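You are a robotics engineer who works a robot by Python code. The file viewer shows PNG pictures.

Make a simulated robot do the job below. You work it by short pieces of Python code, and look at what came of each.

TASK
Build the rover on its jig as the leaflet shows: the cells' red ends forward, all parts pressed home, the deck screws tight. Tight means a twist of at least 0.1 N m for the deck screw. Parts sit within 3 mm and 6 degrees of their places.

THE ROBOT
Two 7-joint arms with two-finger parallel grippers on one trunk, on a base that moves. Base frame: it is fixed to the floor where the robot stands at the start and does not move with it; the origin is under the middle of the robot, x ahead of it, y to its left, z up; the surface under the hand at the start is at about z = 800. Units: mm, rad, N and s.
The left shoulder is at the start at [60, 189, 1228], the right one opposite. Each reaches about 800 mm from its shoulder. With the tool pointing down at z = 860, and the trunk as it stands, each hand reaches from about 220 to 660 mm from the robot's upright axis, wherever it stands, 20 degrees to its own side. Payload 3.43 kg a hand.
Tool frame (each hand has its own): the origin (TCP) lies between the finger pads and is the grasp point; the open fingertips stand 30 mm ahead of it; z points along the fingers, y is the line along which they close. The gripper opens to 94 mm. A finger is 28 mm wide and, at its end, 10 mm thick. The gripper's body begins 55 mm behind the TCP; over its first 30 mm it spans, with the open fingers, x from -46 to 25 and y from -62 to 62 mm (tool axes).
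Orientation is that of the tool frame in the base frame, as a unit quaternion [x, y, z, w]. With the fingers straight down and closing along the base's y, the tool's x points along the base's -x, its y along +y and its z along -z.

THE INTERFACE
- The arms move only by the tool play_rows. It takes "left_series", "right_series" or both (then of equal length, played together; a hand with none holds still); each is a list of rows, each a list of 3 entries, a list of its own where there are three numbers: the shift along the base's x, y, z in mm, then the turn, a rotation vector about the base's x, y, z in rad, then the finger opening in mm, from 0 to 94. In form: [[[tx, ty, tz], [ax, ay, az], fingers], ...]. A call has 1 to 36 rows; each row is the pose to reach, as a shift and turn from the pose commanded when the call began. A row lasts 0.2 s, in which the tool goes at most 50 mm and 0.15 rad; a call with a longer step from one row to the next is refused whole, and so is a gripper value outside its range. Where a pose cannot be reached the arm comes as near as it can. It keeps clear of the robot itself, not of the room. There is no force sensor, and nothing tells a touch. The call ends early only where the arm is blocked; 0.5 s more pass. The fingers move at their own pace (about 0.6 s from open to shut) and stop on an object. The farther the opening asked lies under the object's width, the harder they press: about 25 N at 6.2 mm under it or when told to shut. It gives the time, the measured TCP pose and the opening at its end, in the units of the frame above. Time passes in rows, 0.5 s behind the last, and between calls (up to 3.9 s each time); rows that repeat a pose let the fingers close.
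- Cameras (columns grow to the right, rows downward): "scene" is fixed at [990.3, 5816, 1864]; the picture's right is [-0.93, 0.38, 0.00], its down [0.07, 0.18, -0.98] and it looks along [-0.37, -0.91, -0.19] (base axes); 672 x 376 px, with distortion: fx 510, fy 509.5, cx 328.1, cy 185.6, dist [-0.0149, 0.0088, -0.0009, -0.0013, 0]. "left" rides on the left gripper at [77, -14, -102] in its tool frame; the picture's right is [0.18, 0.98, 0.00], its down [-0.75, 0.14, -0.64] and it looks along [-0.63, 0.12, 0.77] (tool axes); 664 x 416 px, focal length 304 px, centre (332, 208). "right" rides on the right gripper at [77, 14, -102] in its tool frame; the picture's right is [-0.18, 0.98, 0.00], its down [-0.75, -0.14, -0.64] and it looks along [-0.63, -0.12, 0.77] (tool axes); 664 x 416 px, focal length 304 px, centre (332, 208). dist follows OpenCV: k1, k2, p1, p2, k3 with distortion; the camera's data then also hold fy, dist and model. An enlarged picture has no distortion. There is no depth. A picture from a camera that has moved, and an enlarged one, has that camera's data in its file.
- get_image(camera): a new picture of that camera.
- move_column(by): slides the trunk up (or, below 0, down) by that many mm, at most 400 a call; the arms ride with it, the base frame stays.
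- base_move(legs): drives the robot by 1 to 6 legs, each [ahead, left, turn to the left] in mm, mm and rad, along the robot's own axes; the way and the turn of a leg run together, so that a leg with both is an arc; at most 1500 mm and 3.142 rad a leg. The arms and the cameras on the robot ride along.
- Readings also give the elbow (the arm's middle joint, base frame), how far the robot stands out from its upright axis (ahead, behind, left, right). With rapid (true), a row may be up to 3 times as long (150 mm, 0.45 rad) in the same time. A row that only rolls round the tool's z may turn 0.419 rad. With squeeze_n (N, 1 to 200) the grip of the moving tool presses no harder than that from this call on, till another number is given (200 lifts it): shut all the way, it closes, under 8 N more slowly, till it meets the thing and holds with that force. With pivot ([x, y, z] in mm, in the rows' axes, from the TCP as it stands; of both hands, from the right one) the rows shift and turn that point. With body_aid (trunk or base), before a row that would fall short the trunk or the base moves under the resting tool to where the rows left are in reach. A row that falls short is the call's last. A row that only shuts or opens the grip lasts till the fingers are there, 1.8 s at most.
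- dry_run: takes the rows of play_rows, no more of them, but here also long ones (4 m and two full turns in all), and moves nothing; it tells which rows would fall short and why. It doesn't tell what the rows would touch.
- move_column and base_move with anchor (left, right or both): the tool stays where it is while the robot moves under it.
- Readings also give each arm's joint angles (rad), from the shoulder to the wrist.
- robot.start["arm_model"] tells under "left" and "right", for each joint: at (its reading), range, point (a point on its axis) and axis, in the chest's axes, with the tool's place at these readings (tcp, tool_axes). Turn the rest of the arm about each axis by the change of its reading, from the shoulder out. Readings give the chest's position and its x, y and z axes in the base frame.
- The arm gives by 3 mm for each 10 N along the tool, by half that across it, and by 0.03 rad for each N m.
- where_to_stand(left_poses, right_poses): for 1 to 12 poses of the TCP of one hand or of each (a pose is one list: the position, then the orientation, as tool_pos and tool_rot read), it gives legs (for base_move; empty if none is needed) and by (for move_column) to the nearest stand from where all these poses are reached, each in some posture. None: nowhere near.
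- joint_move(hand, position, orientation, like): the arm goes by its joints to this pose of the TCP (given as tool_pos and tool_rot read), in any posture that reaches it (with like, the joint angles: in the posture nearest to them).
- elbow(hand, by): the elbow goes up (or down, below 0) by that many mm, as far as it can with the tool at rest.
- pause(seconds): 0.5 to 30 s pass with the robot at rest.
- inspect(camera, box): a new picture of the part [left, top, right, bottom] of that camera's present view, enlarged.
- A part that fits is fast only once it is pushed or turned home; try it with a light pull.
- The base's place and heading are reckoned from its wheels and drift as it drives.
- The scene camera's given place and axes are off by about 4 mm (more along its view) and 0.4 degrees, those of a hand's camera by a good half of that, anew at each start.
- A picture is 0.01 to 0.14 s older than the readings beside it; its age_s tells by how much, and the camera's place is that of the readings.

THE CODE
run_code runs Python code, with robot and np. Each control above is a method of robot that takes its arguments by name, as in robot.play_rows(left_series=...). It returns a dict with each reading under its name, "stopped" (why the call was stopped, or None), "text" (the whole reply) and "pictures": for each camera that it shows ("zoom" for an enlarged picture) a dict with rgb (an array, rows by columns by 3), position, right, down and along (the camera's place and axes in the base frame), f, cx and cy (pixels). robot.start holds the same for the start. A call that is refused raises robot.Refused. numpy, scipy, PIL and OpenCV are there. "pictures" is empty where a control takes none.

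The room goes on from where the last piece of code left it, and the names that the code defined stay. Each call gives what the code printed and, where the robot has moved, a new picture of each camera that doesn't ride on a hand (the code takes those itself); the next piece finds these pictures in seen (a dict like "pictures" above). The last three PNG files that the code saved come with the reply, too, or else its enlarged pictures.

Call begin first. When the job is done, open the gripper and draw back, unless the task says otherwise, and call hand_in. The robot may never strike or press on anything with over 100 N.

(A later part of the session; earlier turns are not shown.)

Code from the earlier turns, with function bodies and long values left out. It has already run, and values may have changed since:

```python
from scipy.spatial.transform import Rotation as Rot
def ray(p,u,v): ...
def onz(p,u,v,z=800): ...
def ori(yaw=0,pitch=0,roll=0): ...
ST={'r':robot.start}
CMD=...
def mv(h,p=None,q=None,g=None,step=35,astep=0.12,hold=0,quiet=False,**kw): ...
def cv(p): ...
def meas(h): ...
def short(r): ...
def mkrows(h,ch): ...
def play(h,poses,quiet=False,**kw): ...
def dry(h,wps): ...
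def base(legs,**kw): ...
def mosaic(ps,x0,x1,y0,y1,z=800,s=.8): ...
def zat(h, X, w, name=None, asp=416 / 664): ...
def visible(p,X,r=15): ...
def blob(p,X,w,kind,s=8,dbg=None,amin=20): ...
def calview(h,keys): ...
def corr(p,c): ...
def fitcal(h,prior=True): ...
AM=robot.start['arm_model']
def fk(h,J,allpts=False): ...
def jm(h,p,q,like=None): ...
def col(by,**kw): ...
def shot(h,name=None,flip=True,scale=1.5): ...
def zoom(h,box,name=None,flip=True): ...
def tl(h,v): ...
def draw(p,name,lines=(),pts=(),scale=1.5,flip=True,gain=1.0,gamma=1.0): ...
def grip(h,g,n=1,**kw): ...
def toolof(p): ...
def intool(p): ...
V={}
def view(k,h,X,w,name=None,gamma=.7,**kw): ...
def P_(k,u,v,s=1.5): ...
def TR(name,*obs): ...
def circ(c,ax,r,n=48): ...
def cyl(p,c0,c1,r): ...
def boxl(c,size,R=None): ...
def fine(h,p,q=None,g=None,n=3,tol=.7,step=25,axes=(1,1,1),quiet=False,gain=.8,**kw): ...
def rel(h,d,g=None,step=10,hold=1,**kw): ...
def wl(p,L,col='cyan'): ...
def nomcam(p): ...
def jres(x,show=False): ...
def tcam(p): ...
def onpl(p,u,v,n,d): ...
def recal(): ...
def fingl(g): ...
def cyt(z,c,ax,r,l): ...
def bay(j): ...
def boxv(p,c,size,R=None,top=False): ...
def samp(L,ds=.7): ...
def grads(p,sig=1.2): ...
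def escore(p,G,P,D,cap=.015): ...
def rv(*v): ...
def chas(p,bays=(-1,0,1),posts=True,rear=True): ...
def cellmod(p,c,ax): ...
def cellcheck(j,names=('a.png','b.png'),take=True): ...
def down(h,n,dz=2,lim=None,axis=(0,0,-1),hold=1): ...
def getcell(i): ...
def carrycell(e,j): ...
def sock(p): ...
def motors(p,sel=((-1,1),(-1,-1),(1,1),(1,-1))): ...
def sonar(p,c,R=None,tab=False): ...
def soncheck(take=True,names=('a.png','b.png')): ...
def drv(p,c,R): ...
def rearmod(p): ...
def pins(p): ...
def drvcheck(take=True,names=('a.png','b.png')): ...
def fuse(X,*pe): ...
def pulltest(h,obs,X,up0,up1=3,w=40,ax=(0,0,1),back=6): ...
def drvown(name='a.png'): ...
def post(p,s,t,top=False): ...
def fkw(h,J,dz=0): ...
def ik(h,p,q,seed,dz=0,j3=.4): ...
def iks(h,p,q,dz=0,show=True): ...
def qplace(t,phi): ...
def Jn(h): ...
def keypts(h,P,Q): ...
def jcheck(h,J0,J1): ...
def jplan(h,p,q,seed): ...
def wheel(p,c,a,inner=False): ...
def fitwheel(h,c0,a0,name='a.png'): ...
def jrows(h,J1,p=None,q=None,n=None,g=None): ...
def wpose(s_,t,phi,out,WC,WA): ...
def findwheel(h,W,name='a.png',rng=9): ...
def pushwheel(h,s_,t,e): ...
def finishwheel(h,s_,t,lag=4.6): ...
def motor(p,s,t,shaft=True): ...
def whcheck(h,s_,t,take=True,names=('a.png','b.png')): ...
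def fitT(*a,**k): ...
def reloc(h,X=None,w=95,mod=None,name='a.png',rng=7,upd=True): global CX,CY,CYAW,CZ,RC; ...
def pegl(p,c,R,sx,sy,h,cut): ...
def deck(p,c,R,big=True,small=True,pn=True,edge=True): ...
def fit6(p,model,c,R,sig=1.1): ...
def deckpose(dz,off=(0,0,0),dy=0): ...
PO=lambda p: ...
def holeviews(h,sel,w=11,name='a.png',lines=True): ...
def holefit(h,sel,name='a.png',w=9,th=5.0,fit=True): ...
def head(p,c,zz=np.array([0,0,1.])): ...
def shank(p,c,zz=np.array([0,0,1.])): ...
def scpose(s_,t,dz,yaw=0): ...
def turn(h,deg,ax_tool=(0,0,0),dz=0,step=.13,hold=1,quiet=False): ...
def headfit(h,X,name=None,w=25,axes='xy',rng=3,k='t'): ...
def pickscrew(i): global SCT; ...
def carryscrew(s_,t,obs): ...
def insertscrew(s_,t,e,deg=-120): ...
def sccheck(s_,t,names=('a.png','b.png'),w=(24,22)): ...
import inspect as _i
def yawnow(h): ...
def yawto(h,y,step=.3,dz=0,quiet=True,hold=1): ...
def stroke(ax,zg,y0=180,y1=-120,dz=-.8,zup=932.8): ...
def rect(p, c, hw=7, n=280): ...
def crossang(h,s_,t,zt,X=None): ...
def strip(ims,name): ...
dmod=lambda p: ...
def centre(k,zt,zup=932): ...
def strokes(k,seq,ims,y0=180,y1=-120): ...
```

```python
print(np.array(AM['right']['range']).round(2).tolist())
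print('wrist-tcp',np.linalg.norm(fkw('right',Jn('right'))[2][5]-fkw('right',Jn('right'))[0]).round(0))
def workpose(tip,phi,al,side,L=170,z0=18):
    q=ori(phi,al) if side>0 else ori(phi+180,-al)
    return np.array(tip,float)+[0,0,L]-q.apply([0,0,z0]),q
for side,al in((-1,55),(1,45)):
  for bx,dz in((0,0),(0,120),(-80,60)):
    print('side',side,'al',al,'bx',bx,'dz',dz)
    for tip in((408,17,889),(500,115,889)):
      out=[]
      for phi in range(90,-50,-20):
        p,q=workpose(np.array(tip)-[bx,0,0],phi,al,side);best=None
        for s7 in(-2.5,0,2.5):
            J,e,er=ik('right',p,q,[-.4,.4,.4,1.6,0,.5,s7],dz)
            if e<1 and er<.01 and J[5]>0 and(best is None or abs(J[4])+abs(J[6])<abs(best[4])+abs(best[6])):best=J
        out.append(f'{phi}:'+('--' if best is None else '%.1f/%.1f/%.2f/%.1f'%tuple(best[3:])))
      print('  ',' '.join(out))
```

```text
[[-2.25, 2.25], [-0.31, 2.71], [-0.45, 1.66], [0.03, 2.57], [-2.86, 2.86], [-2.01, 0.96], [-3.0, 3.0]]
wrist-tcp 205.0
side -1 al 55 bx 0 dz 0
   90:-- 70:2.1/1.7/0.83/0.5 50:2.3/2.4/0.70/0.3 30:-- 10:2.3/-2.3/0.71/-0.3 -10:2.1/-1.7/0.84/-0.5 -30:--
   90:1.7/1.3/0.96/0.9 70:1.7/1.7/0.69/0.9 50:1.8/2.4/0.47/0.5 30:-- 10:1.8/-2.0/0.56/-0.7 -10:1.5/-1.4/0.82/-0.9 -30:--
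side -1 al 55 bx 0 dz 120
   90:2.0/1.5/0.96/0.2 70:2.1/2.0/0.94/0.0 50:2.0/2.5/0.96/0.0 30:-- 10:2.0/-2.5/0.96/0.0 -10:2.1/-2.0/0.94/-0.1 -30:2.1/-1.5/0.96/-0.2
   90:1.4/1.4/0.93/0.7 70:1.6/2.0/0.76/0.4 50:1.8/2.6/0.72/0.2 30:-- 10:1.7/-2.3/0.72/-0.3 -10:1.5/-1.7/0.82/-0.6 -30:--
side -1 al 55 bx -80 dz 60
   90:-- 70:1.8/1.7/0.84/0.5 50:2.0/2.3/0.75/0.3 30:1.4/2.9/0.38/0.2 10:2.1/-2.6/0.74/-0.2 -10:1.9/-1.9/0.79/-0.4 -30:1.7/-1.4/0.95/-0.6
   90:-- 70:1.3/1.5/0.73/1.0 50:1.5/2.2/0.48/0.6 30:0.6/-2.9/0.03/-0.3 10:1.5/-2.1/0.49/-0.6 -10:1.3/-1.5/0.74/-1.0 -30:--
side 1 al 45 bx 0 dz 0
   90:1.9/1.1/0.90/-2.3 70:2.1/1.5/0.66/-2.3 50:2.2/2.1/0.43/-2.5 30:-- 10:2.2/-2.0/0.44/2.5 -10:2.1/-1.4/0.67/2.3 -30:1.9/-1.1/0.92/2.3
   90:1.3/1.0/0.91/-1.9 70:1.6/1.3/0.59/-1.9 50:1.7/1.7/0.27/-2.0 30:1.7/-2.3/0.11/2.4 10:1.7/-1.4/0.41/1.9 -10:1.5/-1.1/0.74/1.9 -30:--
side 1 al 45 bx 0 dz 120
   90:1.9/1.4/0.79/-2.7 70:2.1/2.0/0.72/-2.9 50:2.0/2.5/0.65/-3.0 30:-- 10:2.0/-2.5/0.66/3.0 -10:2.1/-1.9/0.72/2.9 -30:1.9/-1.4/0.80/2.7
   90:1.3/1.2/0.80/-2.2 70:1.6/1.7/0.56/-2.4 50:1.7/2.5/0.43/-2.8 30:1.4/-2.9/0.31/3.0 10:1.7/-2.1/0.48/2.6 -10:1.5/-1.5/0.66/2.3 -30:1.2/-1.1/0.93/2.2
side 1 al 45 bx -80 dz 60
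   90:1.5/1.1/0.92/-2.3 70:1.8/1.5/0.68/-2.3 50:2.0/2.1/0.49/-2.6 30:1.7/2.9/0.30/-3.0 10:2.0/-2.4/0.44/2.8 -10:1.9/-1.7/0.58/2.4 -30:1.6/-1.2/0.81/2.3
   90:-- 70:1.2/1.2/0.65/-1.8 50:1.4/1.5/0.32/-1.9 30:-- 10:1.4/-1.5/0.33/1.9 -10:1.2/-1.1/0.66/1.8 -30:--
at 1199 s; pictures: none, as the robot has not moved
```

```python
for bx,by,dz in((0,0,0),(-60,0,30),(0,150,0),(0,220,0),(-50,200,0),(-50,260,0),(-50,260,-60)):
    print('bx',bx,'by',by,'dz',dz)
    for tip in((408,17,889),(408,115,889),(500,17,889),(500,115,889)):
      out=[]
      for phi in range(75,5,-10):
        p,q=workpose(np.array(tip)-[bx,by,0],phi,55,-1)
        J,e,er=ik('right',p,q,[-.4,.4,.4,1.8,2,.6,.4],dz)
        out.append(f'{phi}:'+('--' if e>1 or er>.01 else '%.1f/%.1f/%.1f/%.2f'%tuple(J[2:6])))
      print('  ',' '.join(out))
print('pick')
for bx in(120,160,190):
    for roll in(0,20,-20):
        d=np.array([-.066,.997,-.05]);q=Rot.from_rotvec(d*np.radians(roll))*ori(93.8,32);p=np.array([705-bx,65,815])-q.apply([0,0,14])
        J,e,er=ik('right',p,q,[-.4,.8,.4,1.3,.9,.6,-1.9]);print(bx,roll,J.round(2),round(e,1),round(er,3))
```

```text
bx 0 by 0 dz 0
   75:0.4/2.1/1.6/0.88 65:0.4/2.2/1.8/0.79 55:0.4/2.3/2.2/0.73 45:0.4/2.4/2.5/0.68 35:-- 25:-- 15:--
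   75:0.4/2.0/1.8/0.73 65:0.4/2.1/2.1/0.64 55:0.4/2.1/2.5/0.58 45:1.1/1.7/2.9/0.34 35:-- 25:-- 15:0.4/2.1/1.1/-0.66
   75:0.4/1.7/1.4/0.90 65:0.4/1.8/1.6/0.78 55:0.4/1.9/1.9/0.67 45:0.4/2.0/2.3/0.58 35:0.4/2.1/2.7/0.53 25:-- 15:--
   75:0.4/1.6/1.5/0.76 65:0.4/1.7/1.8/0.63 55:0.4/1.8/2.1/0.51 45:0.4/1.9/2.6/0.43 35:1.5/1.0/2.9/0.04 25:0.4/1.9/0.5/-0.43 15:0.4/1.8/1.0/-0.51
bx -60 by 0 dz 30
   75:0.4/1.8/1.5/0.88 65:0.4/2.0/1.8/0.80 55:0.4/2.1/2.1/0.73 45:0.4/2.2/2.5/0.70 35:0.4/2.2/2.8/0.68 25:-- 15:--
   75:0.4/1.8/1.7/0.75 65:0.4/1.9/2.0/0.66 55:0.4/1.9/2.4/0.60 45:0.4/2.0/2.8/0.56 35:-- 25:-- 15:0.4/1.9/0.9/-0.62
   75:0.4/1.4/1.3/0.93 65:0.4/1.6/1.5/0.79 55:0.4/1.7/1.8/0.67 45:0.4/1.8/2.2/0.57 35:0.4/1.8/2.6/0.51 25:1.3/1.2/2.9/0.21 15:0.4/1.9/0.3/-0.49
   75:0.4/1.3/1.4/0.79 65:0.4/1.4/1.7/0.64 55:0.4/1.6/2.0/0.52 45:0.4/1.6/2.4/0.42 35:0.8/1.4/2.9/0.28 25:0.4/1.7/0.4/-0.38 15:0.4/1.6/0.9/-0.44
bx 0 by 150 dz 0
   75:-- 65:-- 55:0.4/2.3/1.5/0.92 45:0.4/2.4/1.8/0.86 35:0.4/2.5/2.1/0.80 25:0.4/2.5/2.5/0.77 15:0.6/2.5/2.9/0.70
   75:0.4/2.1/1.4/0.95 65:0.4/2.2/1.7/0.87 55:0.4/2.3/1.9/0.80 45:0.4/2.4/2.3/0.75 35:0.4/2.5/2.7/0.71 25:-- 15:--
   75:-- 65:-- 55:0.4/1.9/1.5/0.89 45:0.4/2.0/1.7/0.79 35:0.4/2.1/2.0/0.70 25:0.4/2.2/2.4/0.64 15:0.4/2.2/2.8/0.60
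   75:-0.1/2.0/1.3/0.96 65:0.4/1.8/1.5/0.86 55:0.4/2.0/1.8/0.75 45:0.4/2.1/2.1/0.66 35:0.4/2.1/2.5/0.59 25:0.6/2.1/2.9/0.51 15:--
bx 0 by 220 dz 0
   75:-- 65:-- 55:-- 45:0.4/2.3/1.5/0.94 35:0.4/2.4/1.7/0.87 25:0.4/2.5/2.0/0.81 15:0.4/2.5/2.4/0.78
   75:-- 65:0.2/2.3/1.4/0.96 55:0.4/2.3/1.6/0.89 45:0.4/2.4/1.9/0.82 35:0.4/2.5/2.3/0.78 25:0.4/2.5/2.6/0.75 15:--
   75:-- 65:-- 55:-- 45:0.4/1.9/1.5/0.88 35:0.4/2.0/1.8/0.78 25:0.4/2.1/2.1/0.70 15:0.4/2.2/2.4/0.64
   75:-- 65:0.2/1.9/1.4/0.96 55:0.4/1.9/1.6/0.85 45:0.4/2.0/1.8/0.75 35:0.4/2.1/2.1/0.67 25:0.4/2.2/2.5/0.61 15:1.0/1.8/2.9/0.39
bx -50 by 200 dz 0
   75:-- 65:-- 55:-0.1/2.3/1.4/0.96 45:0.4/2.1/1.6/0.88 35:0.4/2.2/1.8/0.80 25:0.4/2.3/2.2/0.74 15:0.4/2.4/2.5/0.69
   75:-- 65:0.4/2.0/1.4/0.93 55:0.4/2.1/1.7/0.84 45:0.4/2.2/2.0/0.76 35:0.4/2.3/2.3/0.70 25:0.4/2.4/2.7/0.66 15:--
   75:-- 65:-- 55:0.2/1.7/1.3/0.96 45:0.4/1.8/1.5/0.83 35:0.4/1.9/1.8/0.71 25:0.4/2.0/2.1/0.61 15:0.4/2.0/2.5/0.54
   75:-- 65:0.4/1.6/1.3/0.95 55:0.4/1.7/1.5/0.81 45:0.4/1.8/1.8/0.69 35:0.4/1.9/2.1/0.59 25:0.4/2.0/2.5/0.51 15:1.1/1.5/2.9/0.26
bx -50 by 260 dz 0
   75:-- 65:-- 55:-- 45:0.3/2.0/1.4/0.96 35:0.4/2.1/1.6/0.87 25:0.4/2.2/1.9/0.79 15:0.4/2.3/2.2/0.72
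   75:-- 65:-- 55:0.4/2.1/1.5/0.92 45:0.4/2.2/1.7/0.83 35:0.4/2.3/2.0/0.76 25:0.4/2.4/2.4/0.71 15:0.4/2.4/2.8/0.68
   75:-- 65:-- 55:-- 45:0.4/1.7/1.4/0.92 35:0.4/1.8/1.6/0.79 25:0.4/1.9/1.8/0.68 15:0.4/2.0/2.2/0.58
   75:-- 65:-- 55:0.4/1.7/1.4/0.90 45:0.4/1.8/1.6/0.78 35:0.4/1.9/1.9/0.66 25:0.4/2.0/2.2/0.57 15:0.4/2.0/2.7/0.51
bx -50 by 260 dz -60
   75:-- 65:-- 55:-- 45:-- 35:0.4/2.1/1.4/0.88 25:0.4/2.2/1.6/0.74 15:0.4/2.3/1.9/0.59
   75:-- 65:-- 55:0.4/2.0/1.3/0.96 45:0.4/2.1/1.5/0.82 35:0.4/2.2/1.7/0.68 25:0.4/2.3/2.1/0.54 15:0.4/2.3/2.5/0.41
   75:-- 65:-- 55:-- 45:0.2/1.7/1.3/0.96 35:0.4/1.7/1.4/0.81 25:0.4/1.8/1.6/0.65 15:0.4/1.9/1.9/0.49
   75:-- 65:-- 55:0.4/1.6/1.3/0.95 45:0.4/1.7/1.4/0.79 35:0.4/1.9/1.6/0.63 25:0.4/1.9/1.9/0.47 15:0.4/2.0/2.4/0.34
pick
120 0 [-0.24  1.35  0.28  0.6   0.71  0.93 -1.82] 0.0 0.0
120 20 [-0.24  1.58 -0.21  0.88  0.7   0.96 -1.63] 6.3 0.242
120 -20 [-0.27  1.11  0.4   1.02  1.28  0.51 -2.6 ] 0.0 0.0
160 0 [-0.26  1.15  0.4   0.88  0.83  0.78 -1.99] 0.0 0.0
160 20 [-0.25  1.51 -0.21  1.06  0.73  0.96 -1.7 ] 3.5 0.151
160 -20 [-0.29  1.03  0.4   1.26  1.58  0.47 -2.93] 0.0 0.0
190 0 [-0.28  1.07  0.4   1.09  0.95  0.69 -2.13] 0.0 0.0
190 20 [-0.26  1.47 -0.21  1.18  0.75  0.96 -1.75] 1.9 0.087
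190 -20 [-0.31  0.84  0.71  1.17  1.67  0.46 -3.  ] 0.0 0.0
at 1199 s; pictures: none, as the robot has not moved
```

```python
mv('left',[455,270,1000],quiet=True)
mv('left',[310,260,1000],ori(-45,20))
mv('right',[470,30,1000],ori(0,0),quiet=True)
mv('right',[470,0,1000],ori(93.8,20),g=60)
base([[190,0,0]])
pa=shot('right','a.png');pb=shot('left','b.png')
```

```text
left pos [ 308.9  261.9 1001.2] err [-1.1  1.9  1.2] rerr [ 0.003 -0.002  0.001] gap 94.0 J [0.538, 0.033, 0.408, 2.334, 0.908, 0.433, -2.176] t 1201.4
right pos [ 471.3   -0.1 1000.2] err [ 1.3 -0.1  0.2] rerr [ 0.004  0.001 -0.002] gap 60.1 J [-0.272, 0.389, 0.574, 1.375, 0.496, 0.787, -1.707] t 1205.6
None [] W pos [192.282  -2.55    0.   ] head 0.4861367680370137 [521.0, 241.0, 357.0, 269.0]
at 1208 s; pictures: scene, a.png, b.png
```

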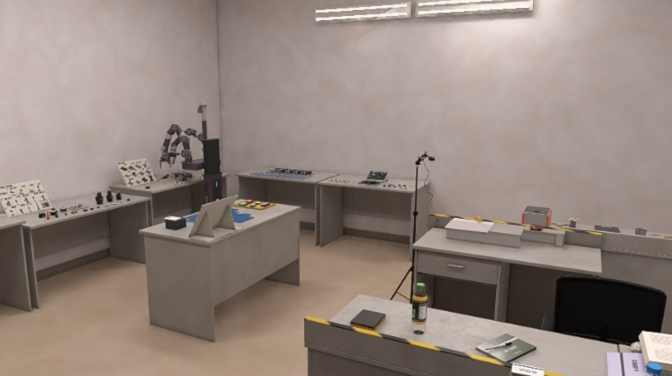

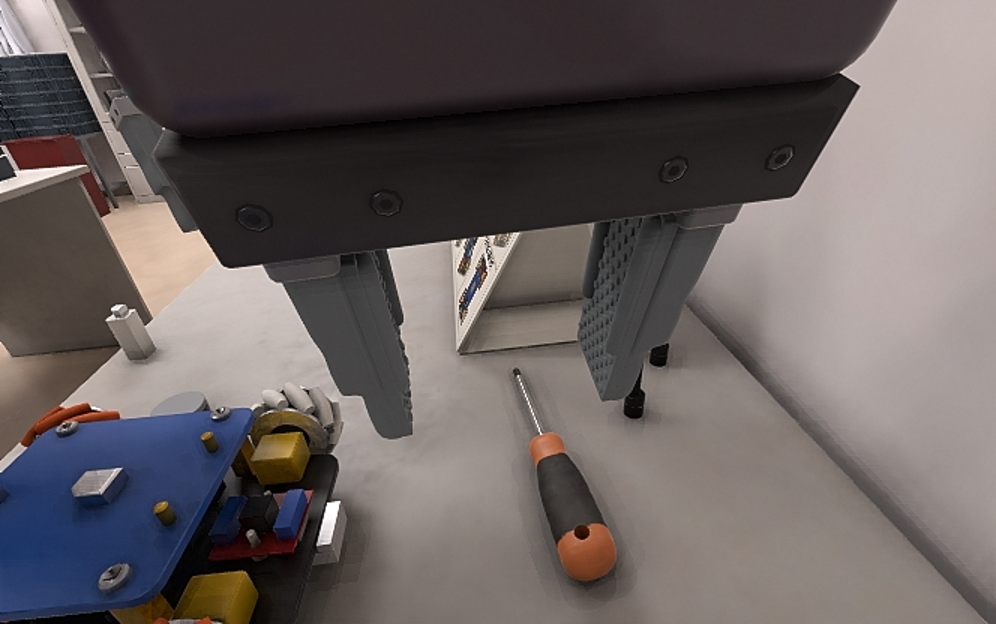

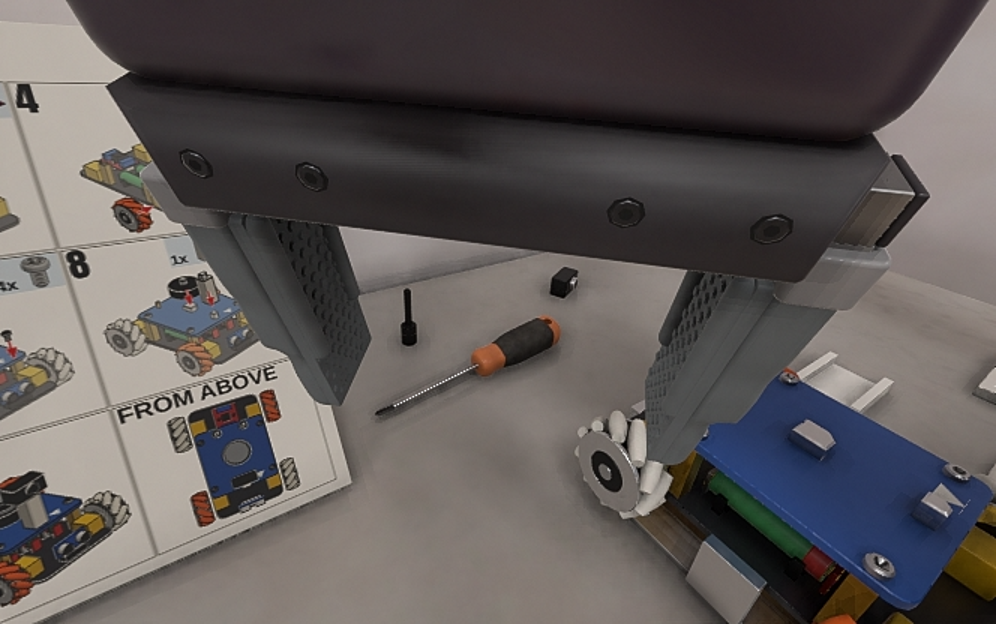

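```python
qs=ori(93.8,32);G=np.array([705,65,815.])
mv('right',G-qs.apply([0,0,14+85]),qs,g=56,hold=2)
za=view('a','right',[700,110,812],75,'a.png')
zb=view('b','left',[698,130,812],125,'b.png')
```

```text
right pos [709.   13.4 897.6] err [ 0.5  0.7 -1.4] rerr [ 0.004  0.003 -0.001] gap 56.2 J [-0.19, 0.749, 0.63, 1.075, 0.831, 0.796, -2.066] t 1209.5
at 1209 s; pictures: scene, a.png, b.png
```

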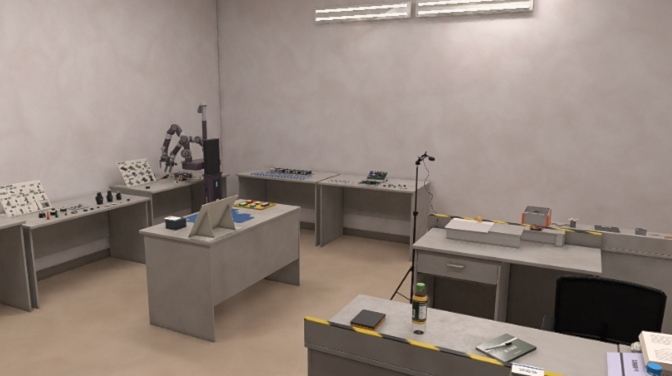

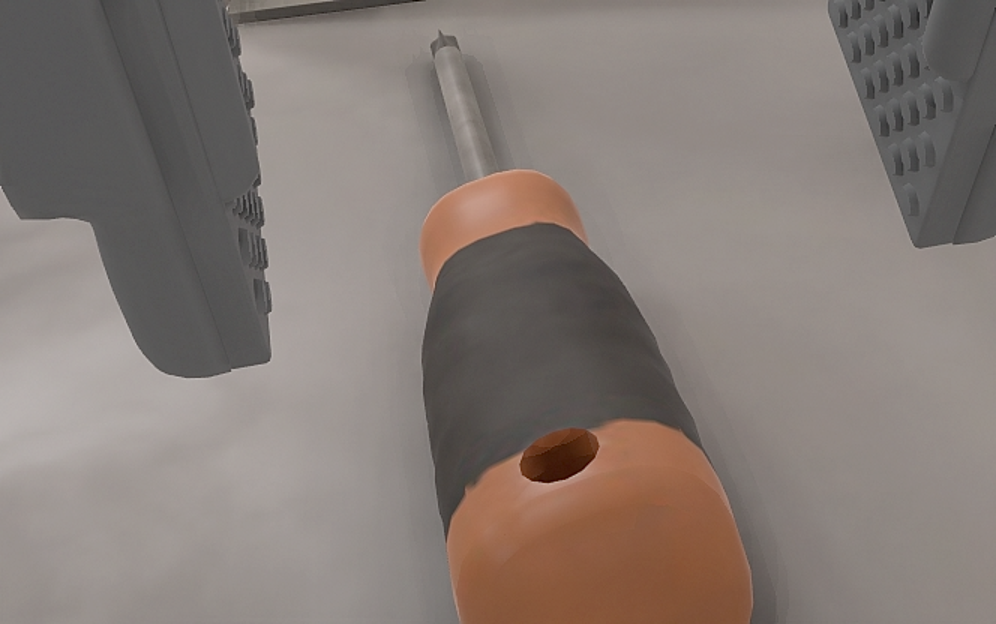

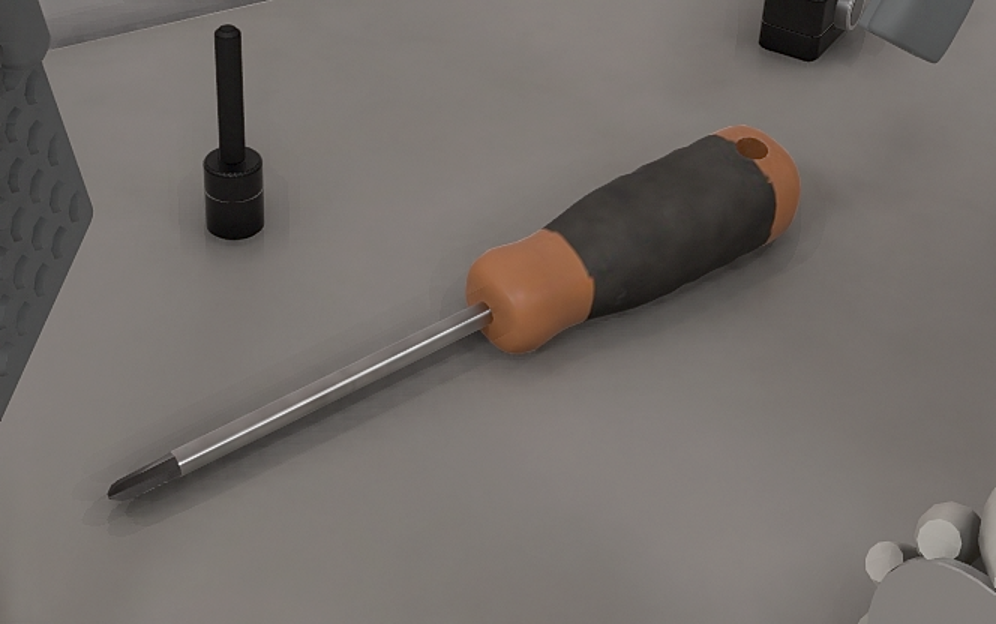

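```python
hole=TR('hole',('a',559,455),('b',752,148))
tip=TR('tip',('a',442,42),('b',109,494))
for u,v in((421,255),(583,218),(422,365),(655,340),(449,545),(735,510)):print(onz(*P_('a',u,v),818).round(1))
print('junc',onz(*P_('b',484,312),812).round(1),onz(*P_('b',484,312),814).round(1))
```

```text
hole [704.5  45.  831.9] [0.97, 0.97]
tip [693.3 234.6 805.7] [0.5, 0.5]
[689.1 119.4 818. ]
[714.8 124.1 818. ]
[688.8  89.2 818. ]
[720.9  87.3 818. ]
[691.4  51.3 818. ]
[724.8  50.1 818. ]
junc [699.6 133.3 812. ] [697.4 134.8 814. ]
at 1209 s; pictures: none, as the robot has not moved
```

```python
qs=ori(94.1,30.5);G=np.array([706.3,65,816.5])
pg=G-qs.apply([0,0,21]);print(pg)
fine('right',pg+[0,0,22],qs,g=50)
za=view('a','right',G+[0,30,0],60,'a.png')
off=CMD['right'][0]-(pg+[0,0,22])
mv('right',pg+off+[0,0,6],step=6,hold=1)
down('right',3,2,lim=2.5)
zb=view('b','left',G,60,'b.png')
za=view('a','right',G+[0,30,0],60,'c.png')
```

```text
[707.062  54.369 834.594]
right at [707.8  54.8 855.9] e [ 0.7  0.4 -0.7] re [ 0.001 -0.001  0.005] off [ 0.8 -0.3 -0.8] it 2 gap 50.0 J [-0.284, 0.895, 0.602, 0.974, 0.838, 0.73, -2.012]
right pos [707.3  55.9 837.5] err [-0.5  1.9 -2.3] rerr [0.001 0.002 0.003] gap 50.0 J [-0.286, 0.944, 0.604, 0.941, 0.852, 0.719, -2.028] t 1213.4
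 cmd [707.8  54.  837.8] at [708.6  55.4 836.5] err [ 0.8  1.4 -1.3] lag -1.3 rerr [0.001 0.002 0.003] gap 50.0
 cmd [707.8  54.  835.8] at [707.8  54.7 833.6] err [ 0.   0.7 -2.2] lag -2.2 rerr [0.001 0.002 0.003] gap 50.0
 cmd [707.8  54.  833.8] at [708.2  55.6 833.3] err [ 0.4  1.6 -0.5] lag -0.5 rerr [0.001 0.002 0.003] gap 50.0
at 1215 s; pictures: scene, a.png, b.png, c.png
```

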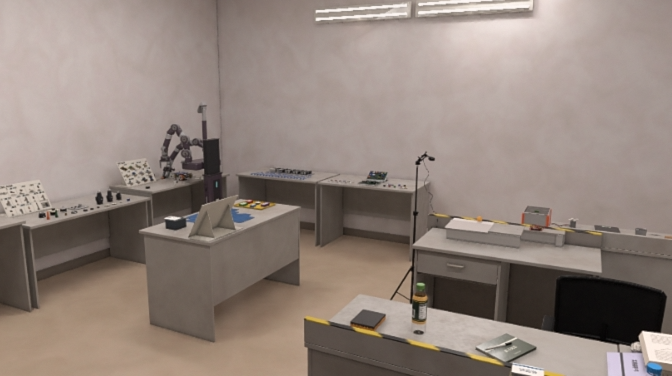

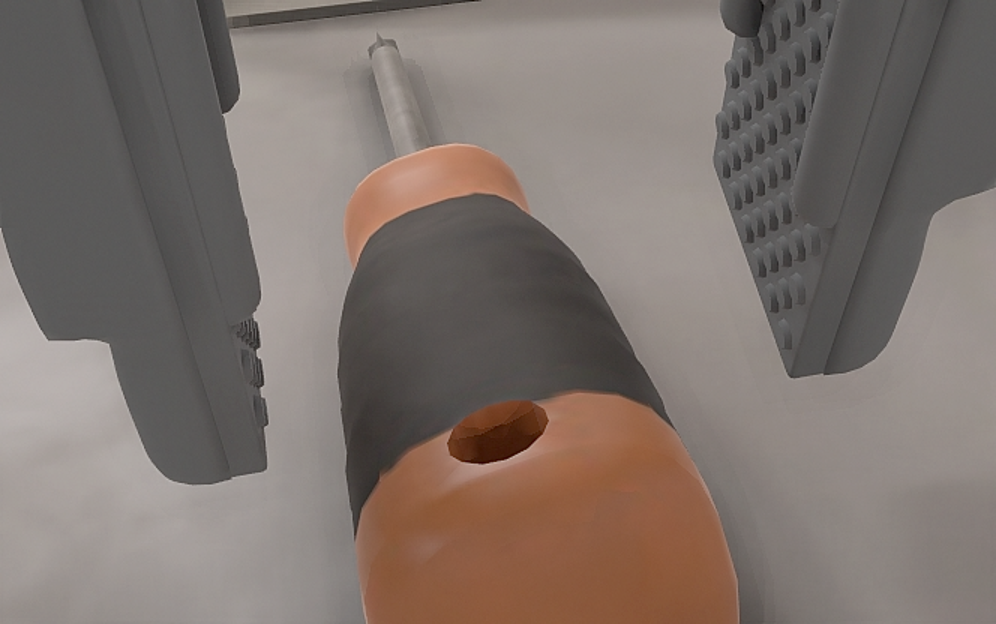

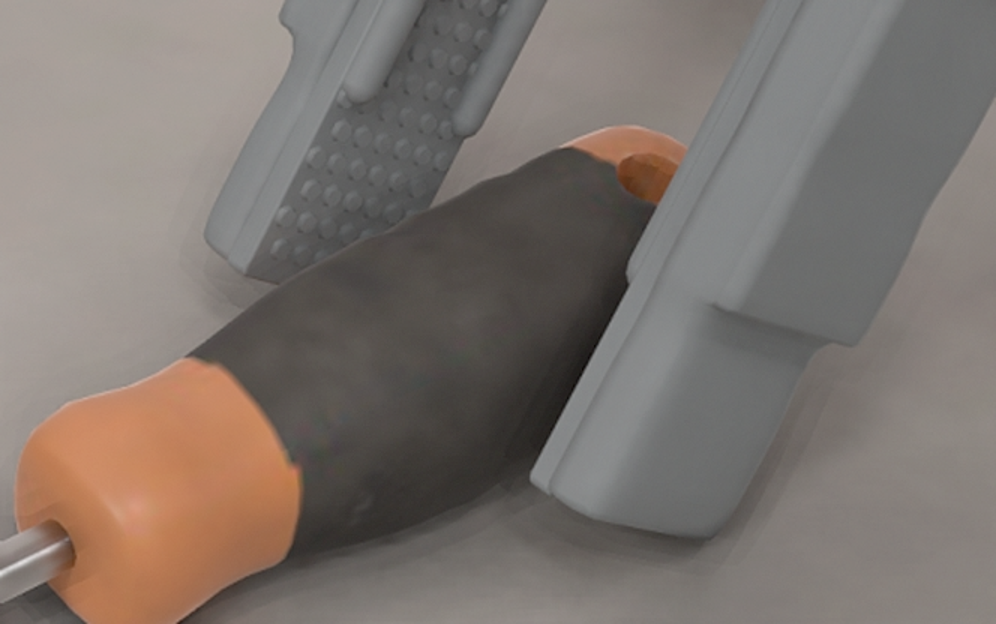

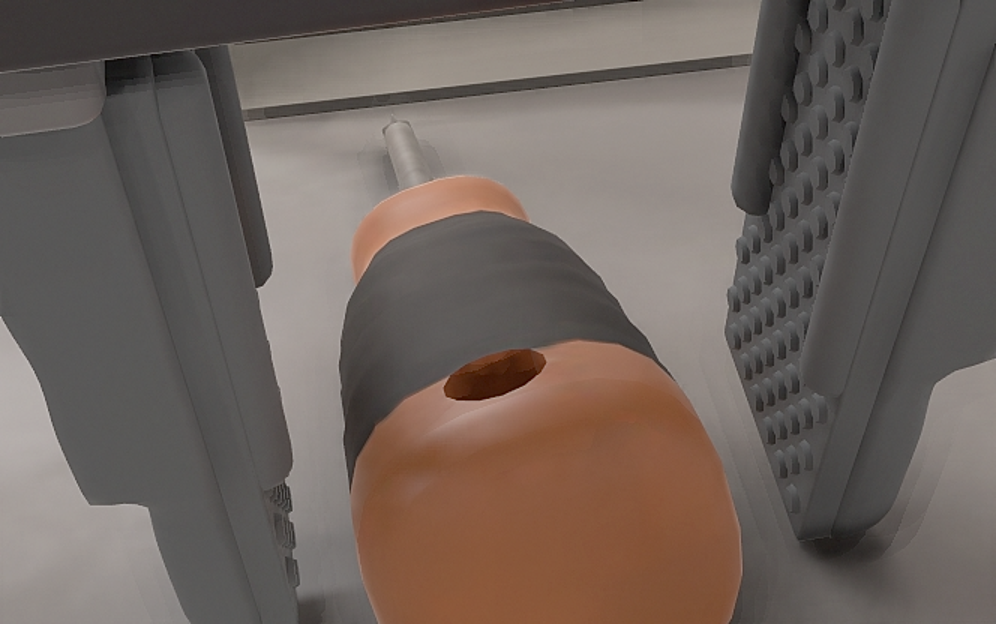

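```python
rel('right',[-.5,0,.7],hold=1)
grip('right',36,2);grip('right',0,1);grip('right',0,2)
SDP=(CMD['right'][0].copy(),CMD['right'][1],meas('right'))
V['sd0']=view('a','right',G+[0,30,0],60,'a.png')
V['sdL']=shot('left')
rel('right',[0,0,15],step=5,hold=1)
rel('right',[0,-10,75],step=15,hold=2)
P,Q=meas('right');T0=SDP[2][1].inv().apply(tip-SDP[2][0]);print('tip in tool',T0.round(1))
za=view('a','right',P+Q.apply(T0*.6),60,'c.png')
pb=shot('left','b.png')
```

```text
right pos [708.3  55.6 833.4] err [ 1.   1.6 -1.1] rerr [0.001 0.002 0.003] gap 50.0 J [-0.286, 0.958, 0.604, 0.93, 0.855, 0.716, -2.033] t 1215.3
right pos [708.3  55.9 833.4] err [ 0.9  1.9 -1.1] rerr [0.001 0.002 0.003] gap 35.8 J [-0.288, 0.96, 0.602, 0.929, 0.853, 0.717, -2.03] t 1216.1
right pos [708.5  55.3 833.3] err [ 1.2  1.3 -1.2] rerr [-0.002  0.003  0.005] gap 33.3 J [-0.286, 0.962, 0.6, 0.929, 0.85, 0.719, -2.028] t 1216.7
right pos [708.5  55.3 833.4] err [ 1.2  1.3 -1.1] rerr [-0.002  0.003  0.005] gap 33.3 J [-0.286, 0.96, 0.6, 0.929, 0.85, 0.717, -2.026] t 1217.2
right pos [706.9  55.7 848.3] err [-0.5  1.7 -1.2] rerr [-0.002  0.003  0.005] gap 33.3 J [-0.288, 0.915, 0.604, 0.96, 0.838, 0.724, -2.011] t 1218.1
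right pos [707.8  44.4 923.1] err [ 0.5  0.4 -1.4] rerr [-0.003  0.003  0.004] gap 33.3 J [-0.267, 0.721, 0.59, 1.077, 0.763, 0.799, -1.93] t 1219.8
tip in tool [-141.3    1.1  114.9]
at 1220 s; pictures: scene, a.png, c.png, b.png
```

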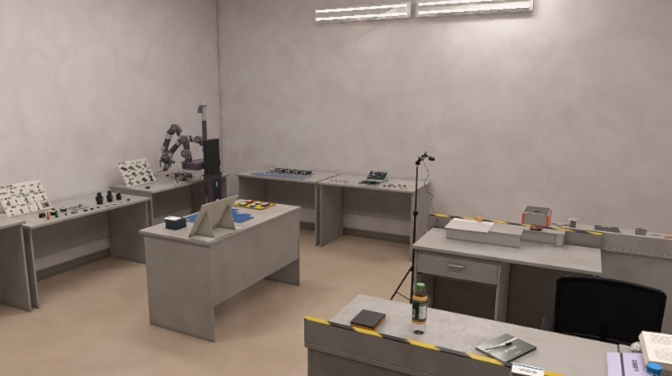

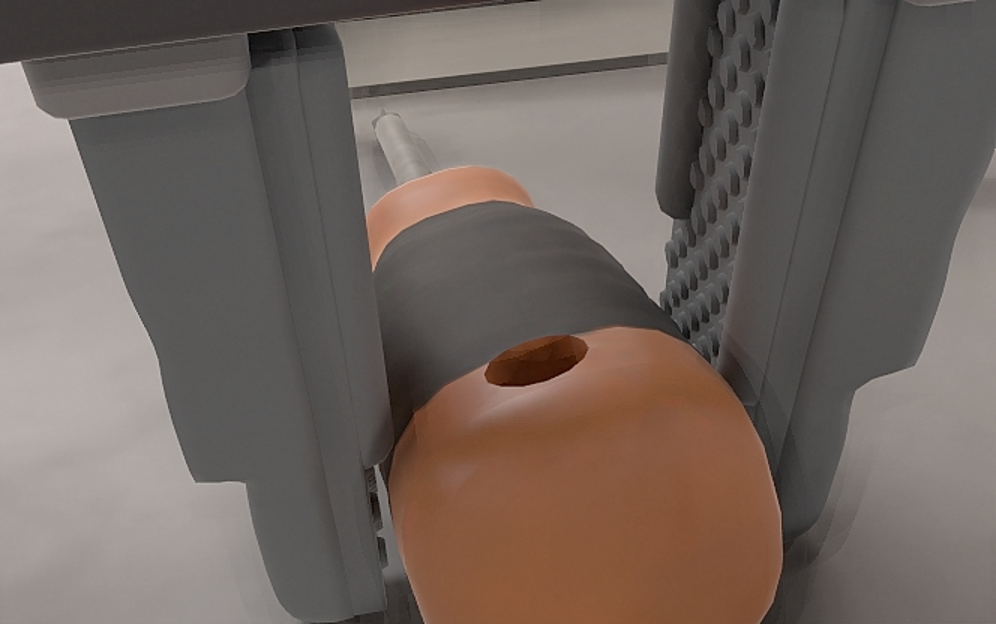

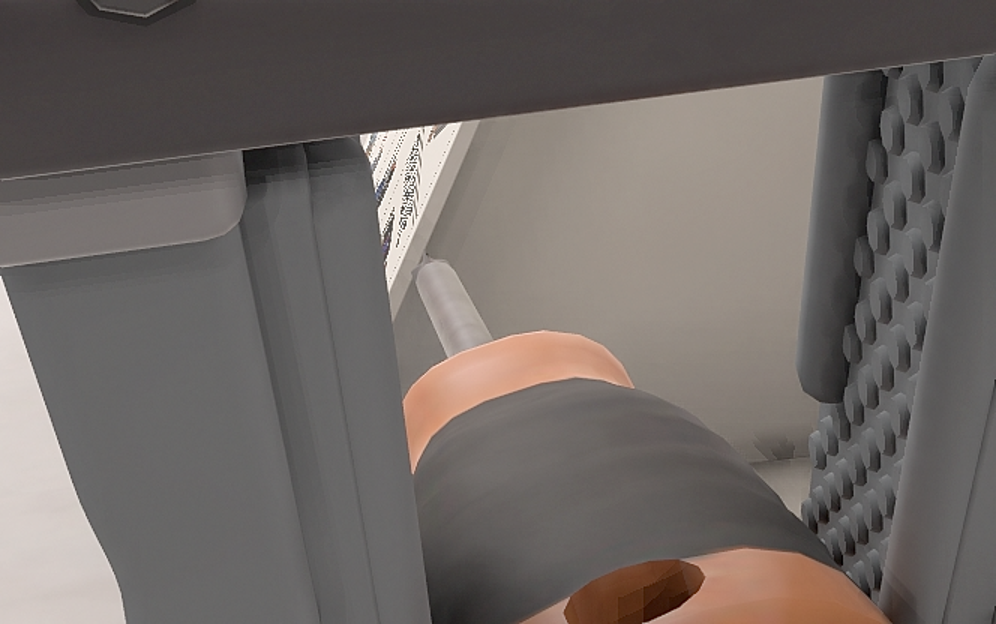

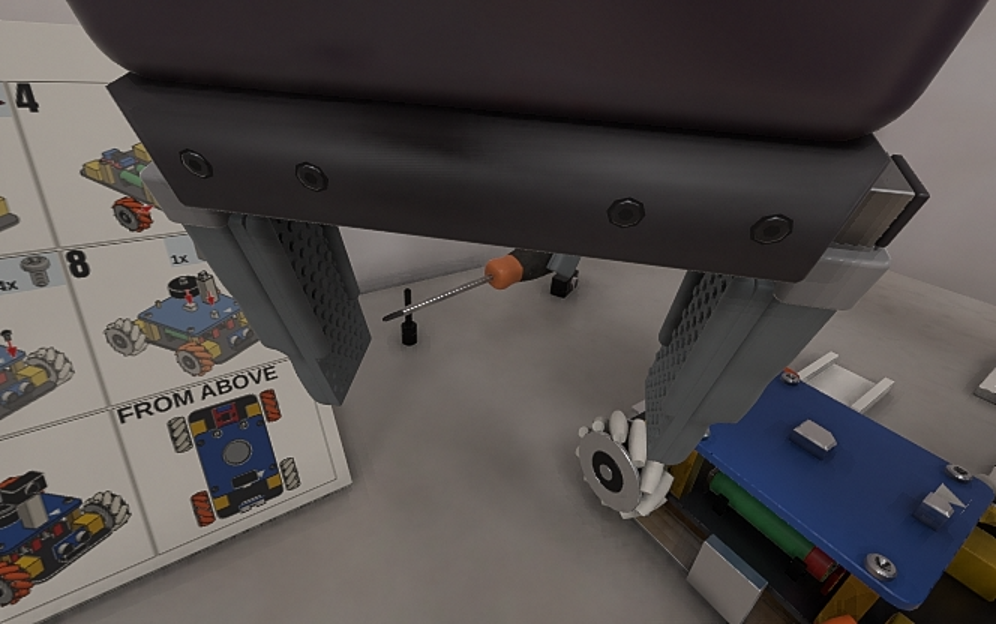

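```python
P,Q=meas('right');tipw=P+Q.apply(T0)
za=view('a','right',tipw,30,'a.png')
zb=view('b','left',tipw+[3,-50,3],65,'b.png')
```

```text
at 1220 s; pictures: a.png, b.png
```

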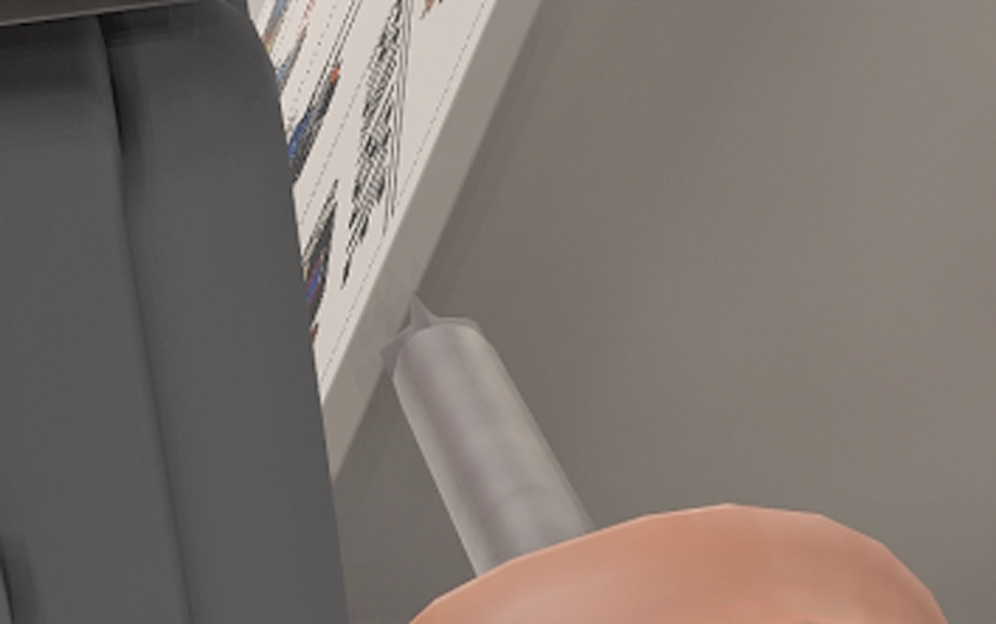

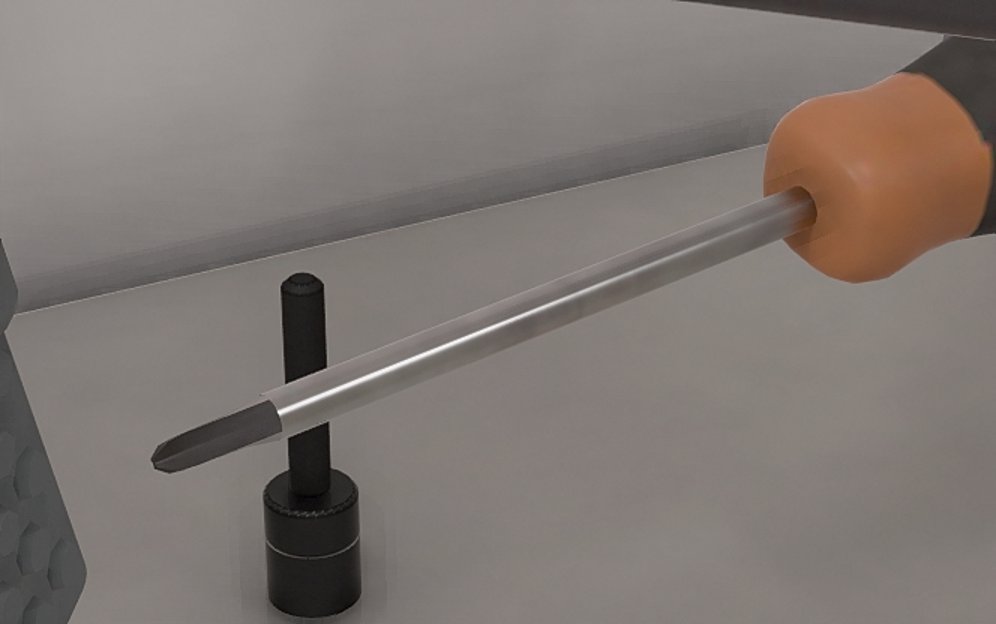

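```python
def plane(k,a,b):
    o,d1=ray(*P_(k,*a));_,d2=ray(*P_(k,*b));n=np.cross(d1,d2);return o,n/np.linalg.norm(n)
def raypl(k,uv,pl):
    o,d=ray(*P_(k,*uv));return o+d*((pl[0]-o)@pl[1])/(d@pl[1])
pl=plane('a',(438,354),(535,551))
t1=raypl('b',(153,462),pl);j1=raypl('b',(803,207),pl);t2=TR('tip',('a',424,331),('b',153,462))
P,Q=toolof(V['a']);print(Q.inv().apply(t1-P).round(1),Q.inv().apply(t2-P).round(1),Q.inv().apply(j1-P).round(1))
DT=Q.inv().apply(t1-j1);print(np.linalg.norm(DT));DT/=np.linalg.norm(DT);print('dir',DT.round(3),np.degrees(np.arctan2(-DT[0],DT[2])))
# tip on own ray at the triangulated range
o,d=ray(*P_('a',424,331));TT=Q.inv().apply(o+d*((t2-o)@d)/(d@d)-P);print('TT',TT.round(1))
wl=[Q.inv().apply(raypl('a',uv,(t2-3*Q.apply(DT),Q.apply(DT)))-P) for uv in((381,358),(474,323),(413,292))]
print([w.round(1) for w in wl]);w=wl[1]-wl[0];ex=np.cross([0,1,0],DT);print('wing roll',np.degrees(np.arctan2(w@ex,w[1])))
mv('right',[670,20,1080],hold=0)
base([[-190,0,0]])
pb=shot('left','b.png')
```

```text
tip [688.4 224.6 894.7] [0.11, 0.11]
[-141.6    4.1  115.4] [-141.5    4.1  115.5] [-56.6   1.4  58.3]
102.40532682860295
dir [-0.83   0.027  0.558] 56.09077188735418
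TT [-141.4    4.2  115.6]
[array([-138.5,    7.1,  114.4]), array([-139.3,    1.3,  113.4]), array([-140.6,    4.6,  111.4])]
wing roll -167.12540699918054
right pos [ 670.2   21.4 1078.6] err [ 0.2  1.4 -1.4] rerr [-0.004  0.     0.001] gap 33.3 J [-0.239, 0.339, 0.482, 1.347, 0.644, 0.979, -1.768] t 1221.3
None [] W pos [ 3.062 -2.576  0.   ] head 0.9445030041416727 [530.0, 246.0, 357.0, 267.0]
at 1223 s; pictures: scene, b.png
```

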